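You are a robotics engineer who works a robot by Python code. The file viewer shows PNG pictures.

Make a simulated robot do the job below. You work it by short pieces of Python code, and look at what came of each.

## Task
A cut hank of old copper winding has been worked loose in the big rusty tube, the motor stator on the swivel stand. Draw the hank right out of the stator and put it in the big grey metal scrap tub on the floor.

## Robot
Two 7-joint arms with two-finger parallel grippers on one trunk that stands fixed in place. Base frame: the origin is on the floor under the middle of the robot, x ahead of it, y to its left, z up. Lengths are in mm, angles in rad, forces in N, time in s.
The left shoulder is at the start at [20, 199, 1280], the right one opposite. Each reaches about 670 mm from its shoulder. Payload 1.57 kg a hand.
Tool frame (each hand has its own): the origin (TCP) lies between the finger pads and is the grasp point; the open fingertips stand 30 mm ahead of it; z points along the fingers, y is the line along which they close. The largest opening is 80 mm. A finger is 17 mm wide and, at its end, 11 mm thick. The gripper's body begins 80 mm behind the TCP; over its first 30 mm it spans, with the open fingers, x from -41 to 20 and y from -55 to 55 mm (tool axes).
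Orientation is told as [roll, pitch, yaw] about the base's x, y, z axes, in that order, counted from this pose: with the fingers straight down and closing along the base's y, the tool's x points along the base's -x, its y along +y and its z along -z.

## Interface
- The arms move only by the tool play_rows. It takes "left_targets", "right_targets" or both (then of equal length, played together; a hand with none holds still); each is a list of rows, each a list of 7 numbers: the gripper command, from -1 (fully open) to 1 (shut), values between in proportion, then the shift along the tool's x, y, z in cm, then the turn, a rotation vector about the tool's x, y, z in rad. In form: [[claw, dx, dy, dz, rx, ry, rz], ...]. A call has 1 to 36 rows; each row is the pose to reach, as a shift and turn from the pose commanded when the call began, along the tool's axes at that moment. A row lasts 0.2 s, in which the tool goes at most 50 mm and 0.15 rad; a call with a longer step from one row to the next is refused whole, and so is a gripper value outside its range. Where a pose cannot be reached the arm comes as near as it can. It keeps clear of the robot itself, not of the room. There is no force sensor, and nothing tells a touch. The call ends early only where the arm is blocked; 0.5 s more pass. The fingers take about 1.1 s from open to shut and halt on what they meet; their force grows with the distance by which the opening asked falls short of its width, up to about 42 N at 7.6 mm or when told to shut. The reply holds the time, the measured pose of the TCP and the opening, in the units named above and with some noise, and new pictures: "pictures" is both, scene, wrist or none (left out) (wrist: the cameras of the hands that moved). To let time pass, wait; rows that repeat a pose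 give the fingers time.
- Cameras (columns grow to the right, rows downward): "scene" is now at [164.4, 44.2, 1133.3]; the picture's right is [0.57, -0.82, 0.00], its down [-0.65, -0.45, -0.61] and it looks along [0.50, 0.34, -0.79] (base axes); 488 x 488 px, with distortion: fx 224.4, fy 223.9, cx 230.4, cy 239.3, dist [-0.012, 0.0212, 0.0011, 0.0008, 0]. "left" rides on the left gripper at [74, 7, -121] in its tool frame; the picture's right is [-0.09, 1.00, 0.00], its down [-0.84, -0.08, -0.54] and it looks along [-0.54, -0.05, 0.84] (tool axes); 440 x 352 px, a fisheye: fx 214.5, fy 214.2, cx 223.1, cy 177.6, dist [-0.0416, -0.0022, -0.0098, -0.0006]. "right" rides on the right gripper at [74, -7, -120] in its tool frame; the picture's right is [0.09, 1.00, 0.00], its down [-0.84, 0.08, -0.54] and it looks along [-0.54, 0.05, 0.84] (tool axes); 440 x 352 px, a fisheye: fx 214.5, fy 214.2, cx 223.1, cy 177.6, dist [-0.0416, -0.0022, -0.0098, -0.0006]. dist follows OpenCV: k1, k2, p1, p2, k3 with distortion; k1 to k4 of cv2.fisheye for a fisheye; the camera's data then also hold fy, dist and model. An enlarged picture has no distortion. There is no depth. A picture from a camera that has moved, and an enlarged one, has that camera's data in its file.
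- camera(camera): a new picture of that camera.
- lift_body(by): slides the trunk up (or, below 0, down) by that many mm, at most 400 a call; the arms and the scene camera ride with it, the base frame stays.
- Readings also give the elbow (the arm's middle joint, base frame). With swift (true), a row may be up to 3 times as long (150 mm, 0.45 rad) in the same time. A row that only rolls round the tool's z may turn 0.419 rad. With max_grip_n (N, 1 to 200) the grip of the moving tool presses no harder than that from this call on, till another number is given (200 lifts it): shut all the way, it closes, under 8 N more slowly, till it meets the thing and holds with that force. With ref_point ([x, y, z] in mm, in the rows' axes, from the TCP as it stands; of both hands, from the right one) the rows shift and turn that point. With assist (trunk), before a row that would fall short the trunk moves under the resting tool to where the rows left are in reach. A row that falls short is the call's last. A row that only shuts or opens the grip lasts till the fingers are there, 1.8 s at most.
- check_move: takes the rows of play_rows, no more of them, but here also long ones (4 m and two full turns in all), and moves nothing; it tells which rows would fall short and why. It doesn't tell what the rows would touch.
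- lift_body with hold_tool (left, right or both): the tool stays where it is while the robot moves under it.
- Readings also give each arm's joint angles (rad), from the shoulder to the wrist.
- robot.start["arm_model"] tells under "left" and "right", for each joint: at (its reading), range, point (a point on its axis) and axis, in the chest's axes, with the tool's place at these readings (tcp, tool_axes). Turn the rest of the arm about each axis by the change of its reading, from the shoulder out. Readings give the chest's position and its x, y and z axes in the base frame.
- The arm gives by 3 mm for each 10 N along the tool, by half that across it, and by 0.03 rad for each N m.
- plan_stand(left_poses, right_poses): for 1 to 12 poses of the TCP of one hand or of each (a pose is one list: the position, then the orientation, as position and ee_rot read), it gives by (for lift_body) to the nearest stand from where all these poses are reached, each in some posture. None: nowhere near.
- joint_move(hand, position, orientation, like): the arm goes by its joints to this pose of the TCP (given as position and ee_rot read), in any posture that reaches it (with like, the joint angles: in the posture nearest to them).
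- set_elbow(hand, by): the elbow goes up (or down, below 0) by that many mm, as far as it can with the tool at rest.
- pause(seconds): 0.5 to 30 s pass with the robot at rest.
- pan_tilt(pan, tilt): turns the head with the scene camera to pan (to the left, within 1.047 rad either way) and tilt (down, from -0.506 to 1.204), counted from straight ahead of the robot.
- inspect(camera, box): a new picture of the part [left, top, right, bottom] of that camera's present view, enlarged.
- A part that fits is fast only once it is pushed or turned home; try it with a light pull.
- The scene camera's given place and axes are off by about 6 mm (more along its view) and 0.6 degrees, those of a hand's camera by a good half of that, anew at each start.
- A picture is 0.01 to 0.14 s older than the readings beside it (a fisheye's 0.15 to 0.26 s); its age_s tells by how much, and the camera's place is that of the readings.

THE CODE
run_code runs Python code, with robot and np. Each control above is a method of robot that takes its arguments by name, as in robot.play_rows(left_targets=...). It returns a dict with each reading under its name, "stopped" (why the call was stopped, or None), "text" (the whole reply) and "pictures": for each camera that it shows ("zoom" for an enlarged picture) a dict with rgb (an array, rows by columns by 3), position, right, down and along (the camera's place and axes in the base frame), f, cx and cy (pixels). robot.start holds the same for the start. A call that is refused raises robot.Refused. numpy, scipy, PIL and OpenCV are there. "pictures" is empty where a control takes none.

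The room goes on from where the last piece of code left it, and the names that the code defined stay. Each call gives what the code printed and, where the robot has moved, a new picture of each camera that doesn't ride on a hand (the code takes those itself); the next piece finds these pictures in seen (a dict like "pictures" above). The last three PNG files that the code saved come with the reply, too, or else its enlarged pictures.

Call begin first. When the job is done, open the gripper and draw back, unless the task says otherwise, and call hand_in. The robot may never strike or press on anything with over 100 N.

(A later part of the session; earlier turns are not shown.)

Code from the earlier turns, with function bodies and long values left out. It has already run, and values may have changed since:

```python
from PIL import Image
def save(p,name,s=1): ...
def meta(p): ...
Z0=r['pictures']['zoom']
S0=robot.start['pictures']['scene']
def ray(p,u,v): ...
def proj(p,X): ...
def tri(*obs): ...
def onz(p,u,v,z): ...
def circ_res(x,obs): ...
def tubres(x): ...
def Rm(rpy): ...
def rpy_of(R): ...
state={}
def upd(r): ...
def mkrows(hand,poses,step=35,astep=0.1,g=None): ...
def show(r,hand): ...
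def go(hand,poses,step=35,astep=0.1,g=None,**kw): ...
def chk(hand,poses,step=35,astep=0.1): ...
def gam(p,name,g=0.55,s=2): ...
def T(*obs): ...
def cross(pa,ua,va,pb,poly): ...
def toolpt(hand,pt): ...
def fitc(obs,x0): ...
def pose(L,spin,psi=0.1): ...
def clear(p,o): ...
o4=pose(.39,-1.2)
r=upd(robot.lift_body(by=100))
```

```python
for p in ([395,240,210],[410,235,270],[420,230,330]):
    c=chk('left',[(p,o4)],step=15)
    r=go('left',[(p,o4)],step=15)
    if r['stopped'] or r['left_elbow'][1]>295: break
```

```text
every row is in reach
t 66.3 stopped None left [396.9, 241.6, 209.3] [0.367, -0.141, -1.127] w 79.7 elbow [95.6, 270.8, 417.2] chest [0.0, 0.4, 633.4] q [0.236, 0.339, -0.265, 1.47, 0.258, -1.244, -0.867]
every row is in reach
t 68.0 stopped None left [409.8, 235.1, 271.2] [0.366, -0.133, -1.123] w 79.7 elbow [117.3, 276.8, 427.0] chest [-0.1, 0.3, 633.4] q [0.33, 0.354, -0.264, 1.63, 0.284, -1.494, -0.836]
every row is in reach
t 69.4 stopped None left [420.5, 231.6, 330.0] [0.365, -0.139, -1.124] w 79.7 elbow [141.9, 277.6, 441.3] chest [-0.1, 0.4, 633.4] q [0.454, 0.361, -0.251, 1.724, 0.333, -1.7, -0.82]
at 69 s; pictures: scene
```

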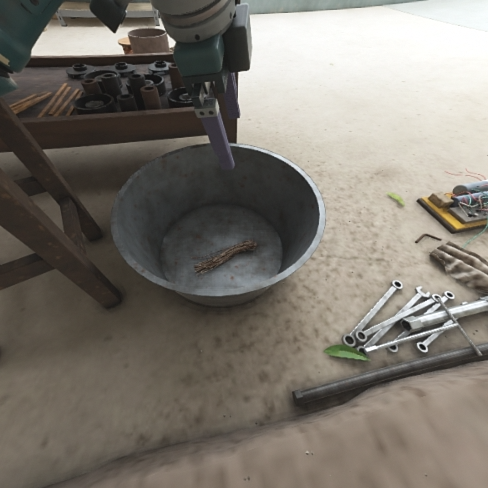

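```python
r=upd(robot.lift_body(by=150)); show(r,'left'); print(r['right_position'],r['trunk travel left (down, up)'])
```

```text
t 70.3 stopped the arm was blocked; the commanded pose is now the measured one left [419.4, 231.1, 336.3] [0.365, -0.139, -1.124] w 79.7 elbow [143.2, 276.3, 445.8] chest [-0.7, 0.0, 638.7] q [0.45, 0.347, -0.236, 1.726, 0.319, -1.707, -0.836]
[358.0, -150.3, 515.8] [-14.0, 1226.0]
at 70 s; pictures: scene
```

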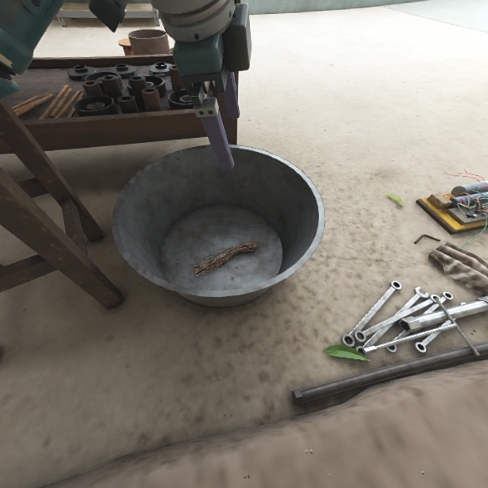

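```python
r=upd(robot.pan_tilt(pan=1.04,tilt=0.45)); A=r['pictures']['scene']
r=upd(robot.pan_tilt(pan=0.7,tilt=-0.3)); B=r['pictures']['scene']
Image.fromarray(np.hstack([A['rgb'],B['rgb']])).resize((1708,854),Image.LANCZOS).save('look.png')
r=robot.camera(camera='right'); R6=r['pictures']['right']; gam(R6,'r6.png',.7)
r=robot.camera(camera='left'); L12=r['pictures']['left']; gam(L12,'l12.png',.7)
chk('right',[([360,-150,516],[0,0,2.2])],astep=0.14)
```

```text
right hand would fall short: row 7, 8, 9, 10, 11, 12, 13, 14, 15, 16 (row 7: joint 7 at its end (1 is at the shoulder); short by 2.0 mm and 0.052 rad; another posture of the arm reaches the last pose; with assist the robot looks for a place from which the rows are in reach)
at 73 s; pictures: scene, look.png, r6.png, l12.png
```

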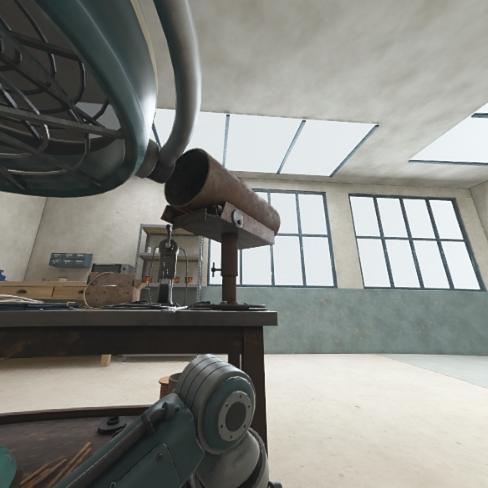

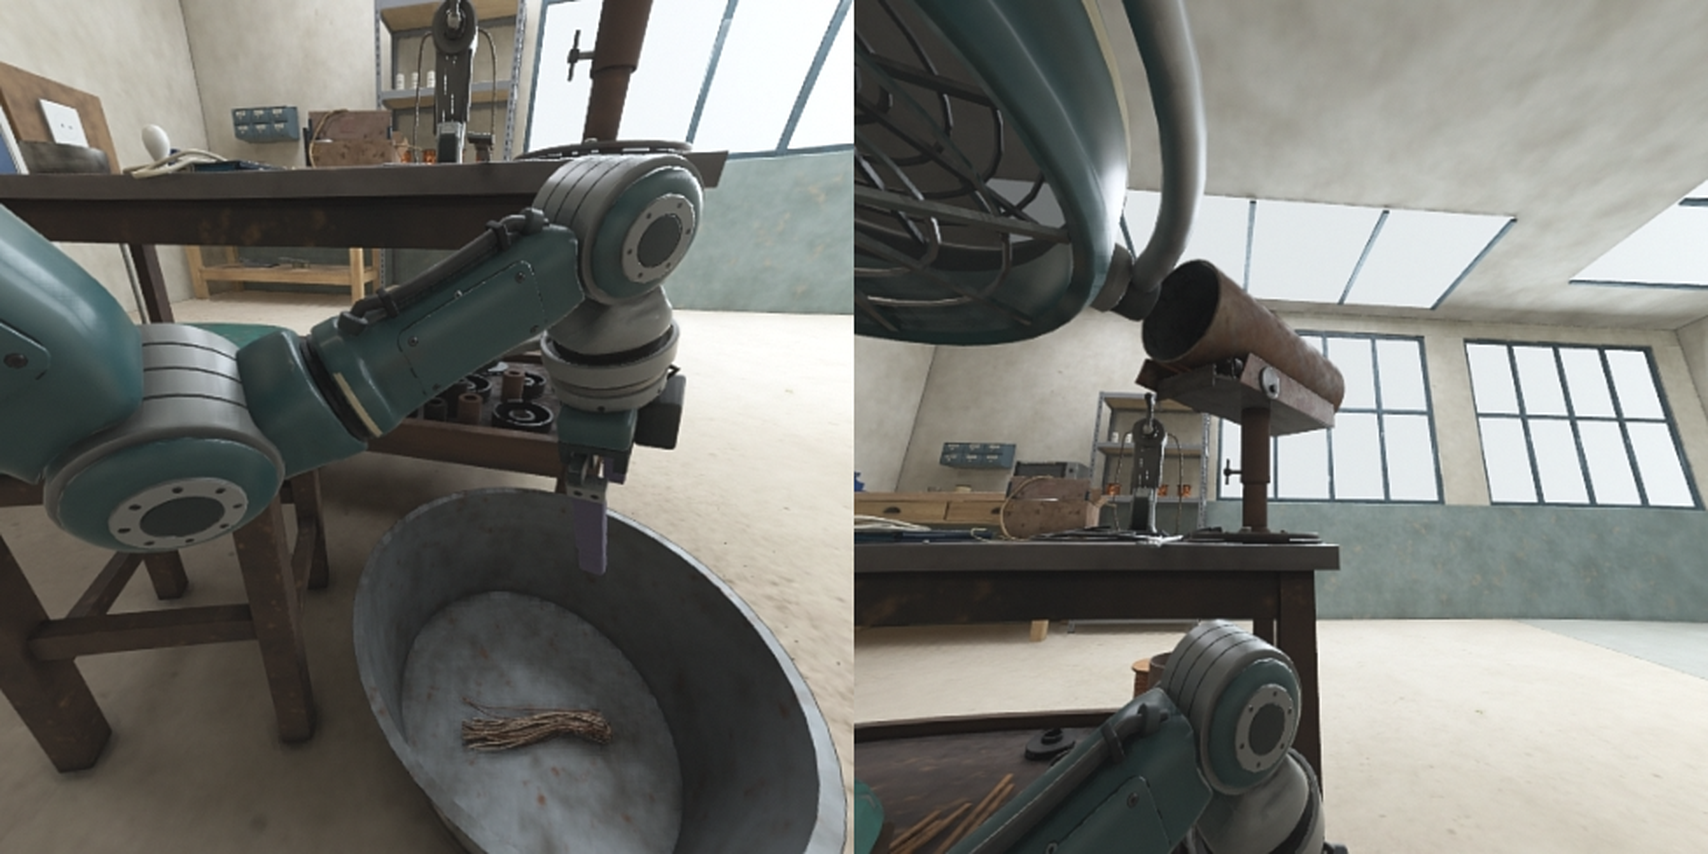

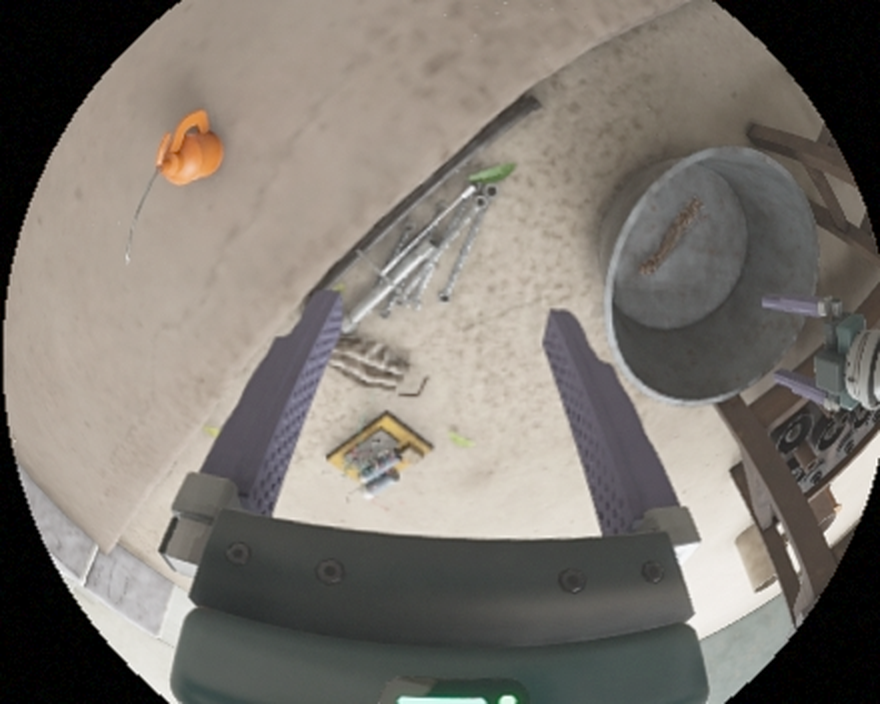

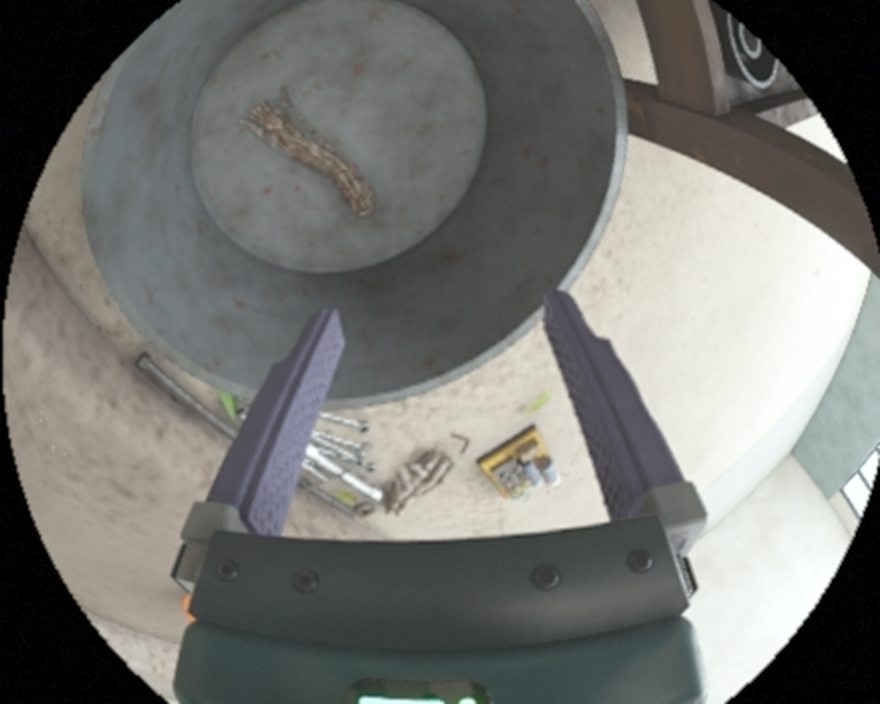

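```python
from PIL import ImageDraw
r=go('left',[([440,190,375],o4)],step=15)
def over(p,pts,s=2):
    im=Image.fromarray(p['rgb']).resize((488*s,488*s),Image.LANCZOS); d=ImageDraw.Draw(im)
    for u,v in proj(p,pts): d.ellipse([u*s-3,v*s-3,u*s+3,v*s+3],fill=(255,0,0))
    return np.array(im)
t=np.linspace(0,2*np.pi,16,endpoint=False)
mp=np.array([490.6,486.3,942.4])+85*(np.outer(np.cos(t),[-0.083,0.997,0])+np.outer(np.sin(t),[0,0,1]))
tp=np.array([432,258,177.])+205*np.stack([np.cos(t),np.sin(t),0*t],1)
r=upd(robot.pan_tilt(pan=0.9,tilt=-0.2)); B=r['pictures']['scene']
r=upd(robot.pan_tilt(pan=0.9,tilt=0.8)); A=r['pictures']['scene']
Image.fromarray(np.hstack([over(A,np.vstack([tp,[[182.6,363.9,6.6]]])),over(B,np.vstack([mp,[[419.8,413.4,610.7]]]))])).save('final.png')
```

```text
t 74.4 stopped None left [440.3, 189.1, 374.2] [0.365, -0.139, -1.124] w 79.7 elbow [172.9, 251.1, 462.7] chest [0.5, 0.2, 638.1] q [0.62, 0.244, -0.319, 1.672, 0.272, -1.824, -0.771]
at 77 s; pictures: scene, final.png
```

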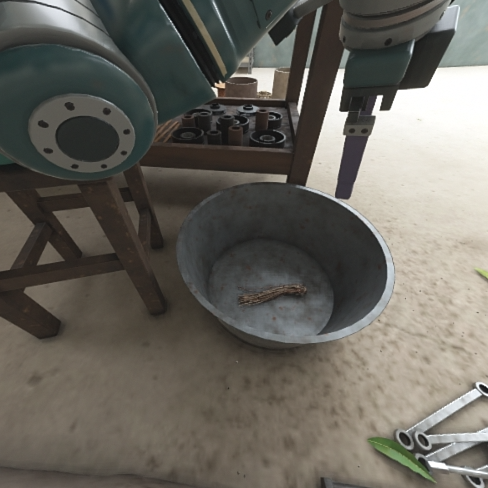

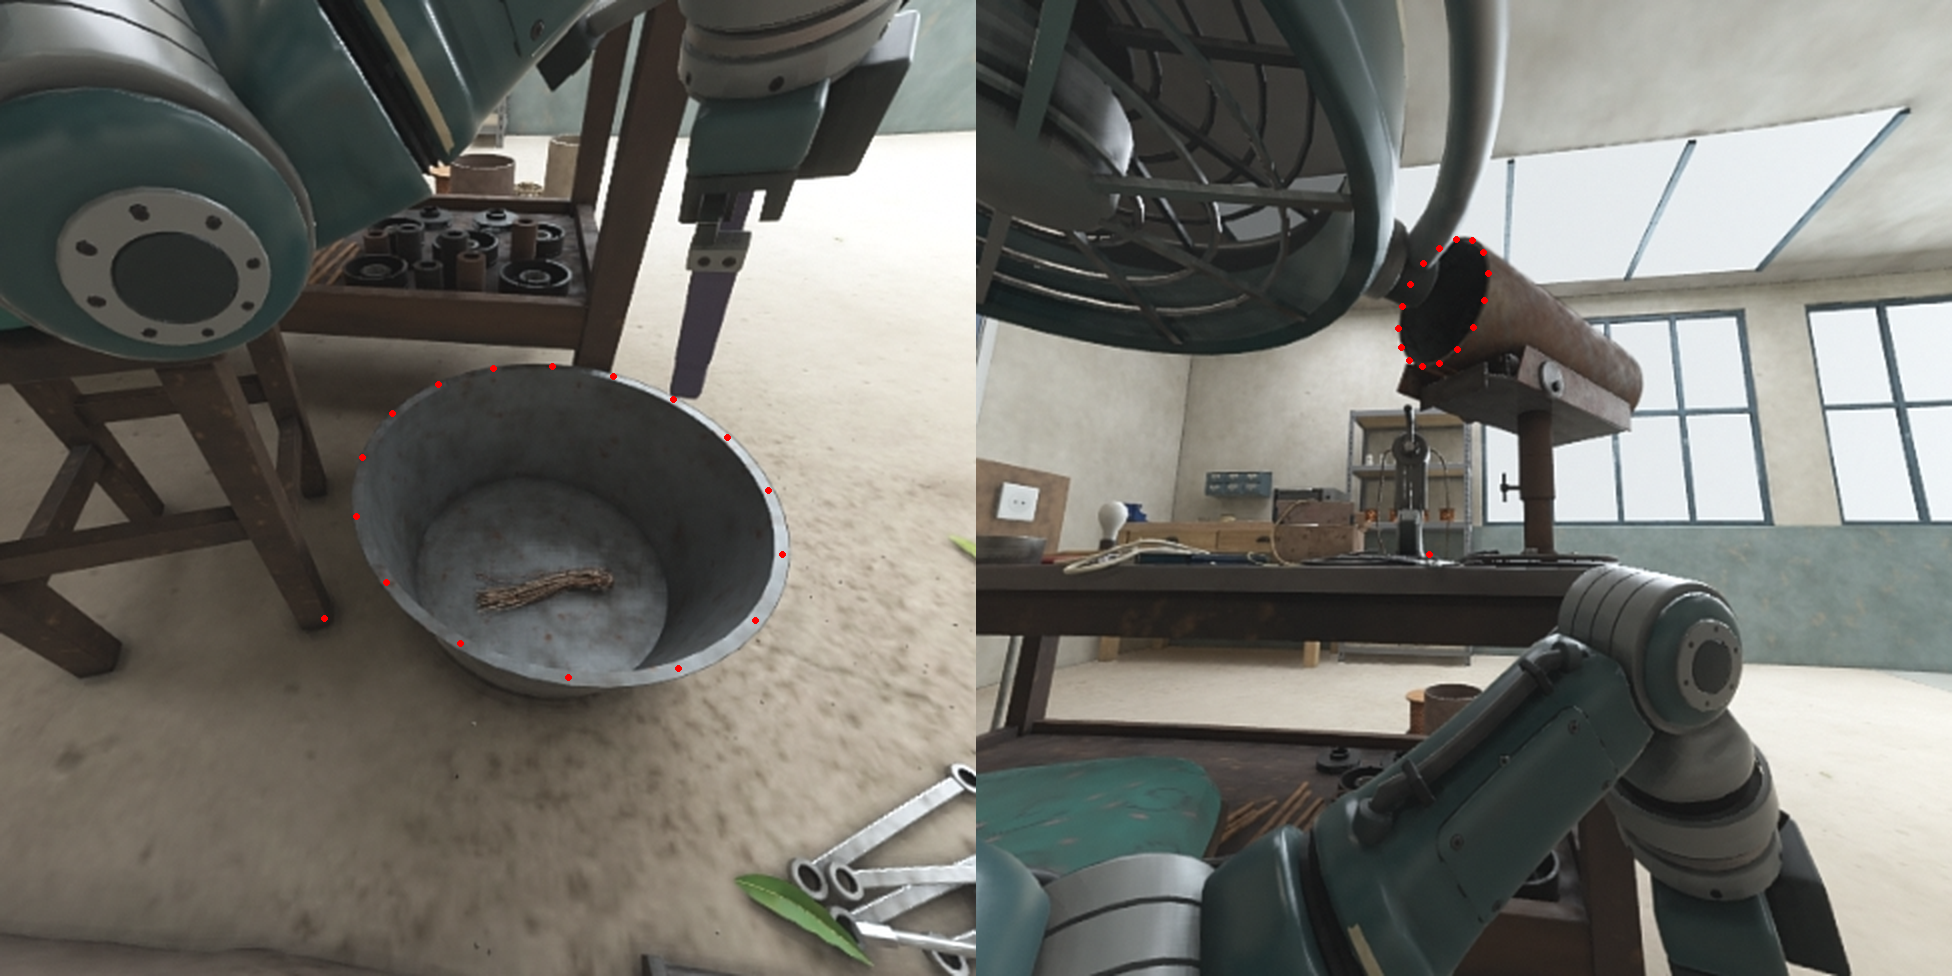

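Request:
hand_in()

```text
Handed in.
```

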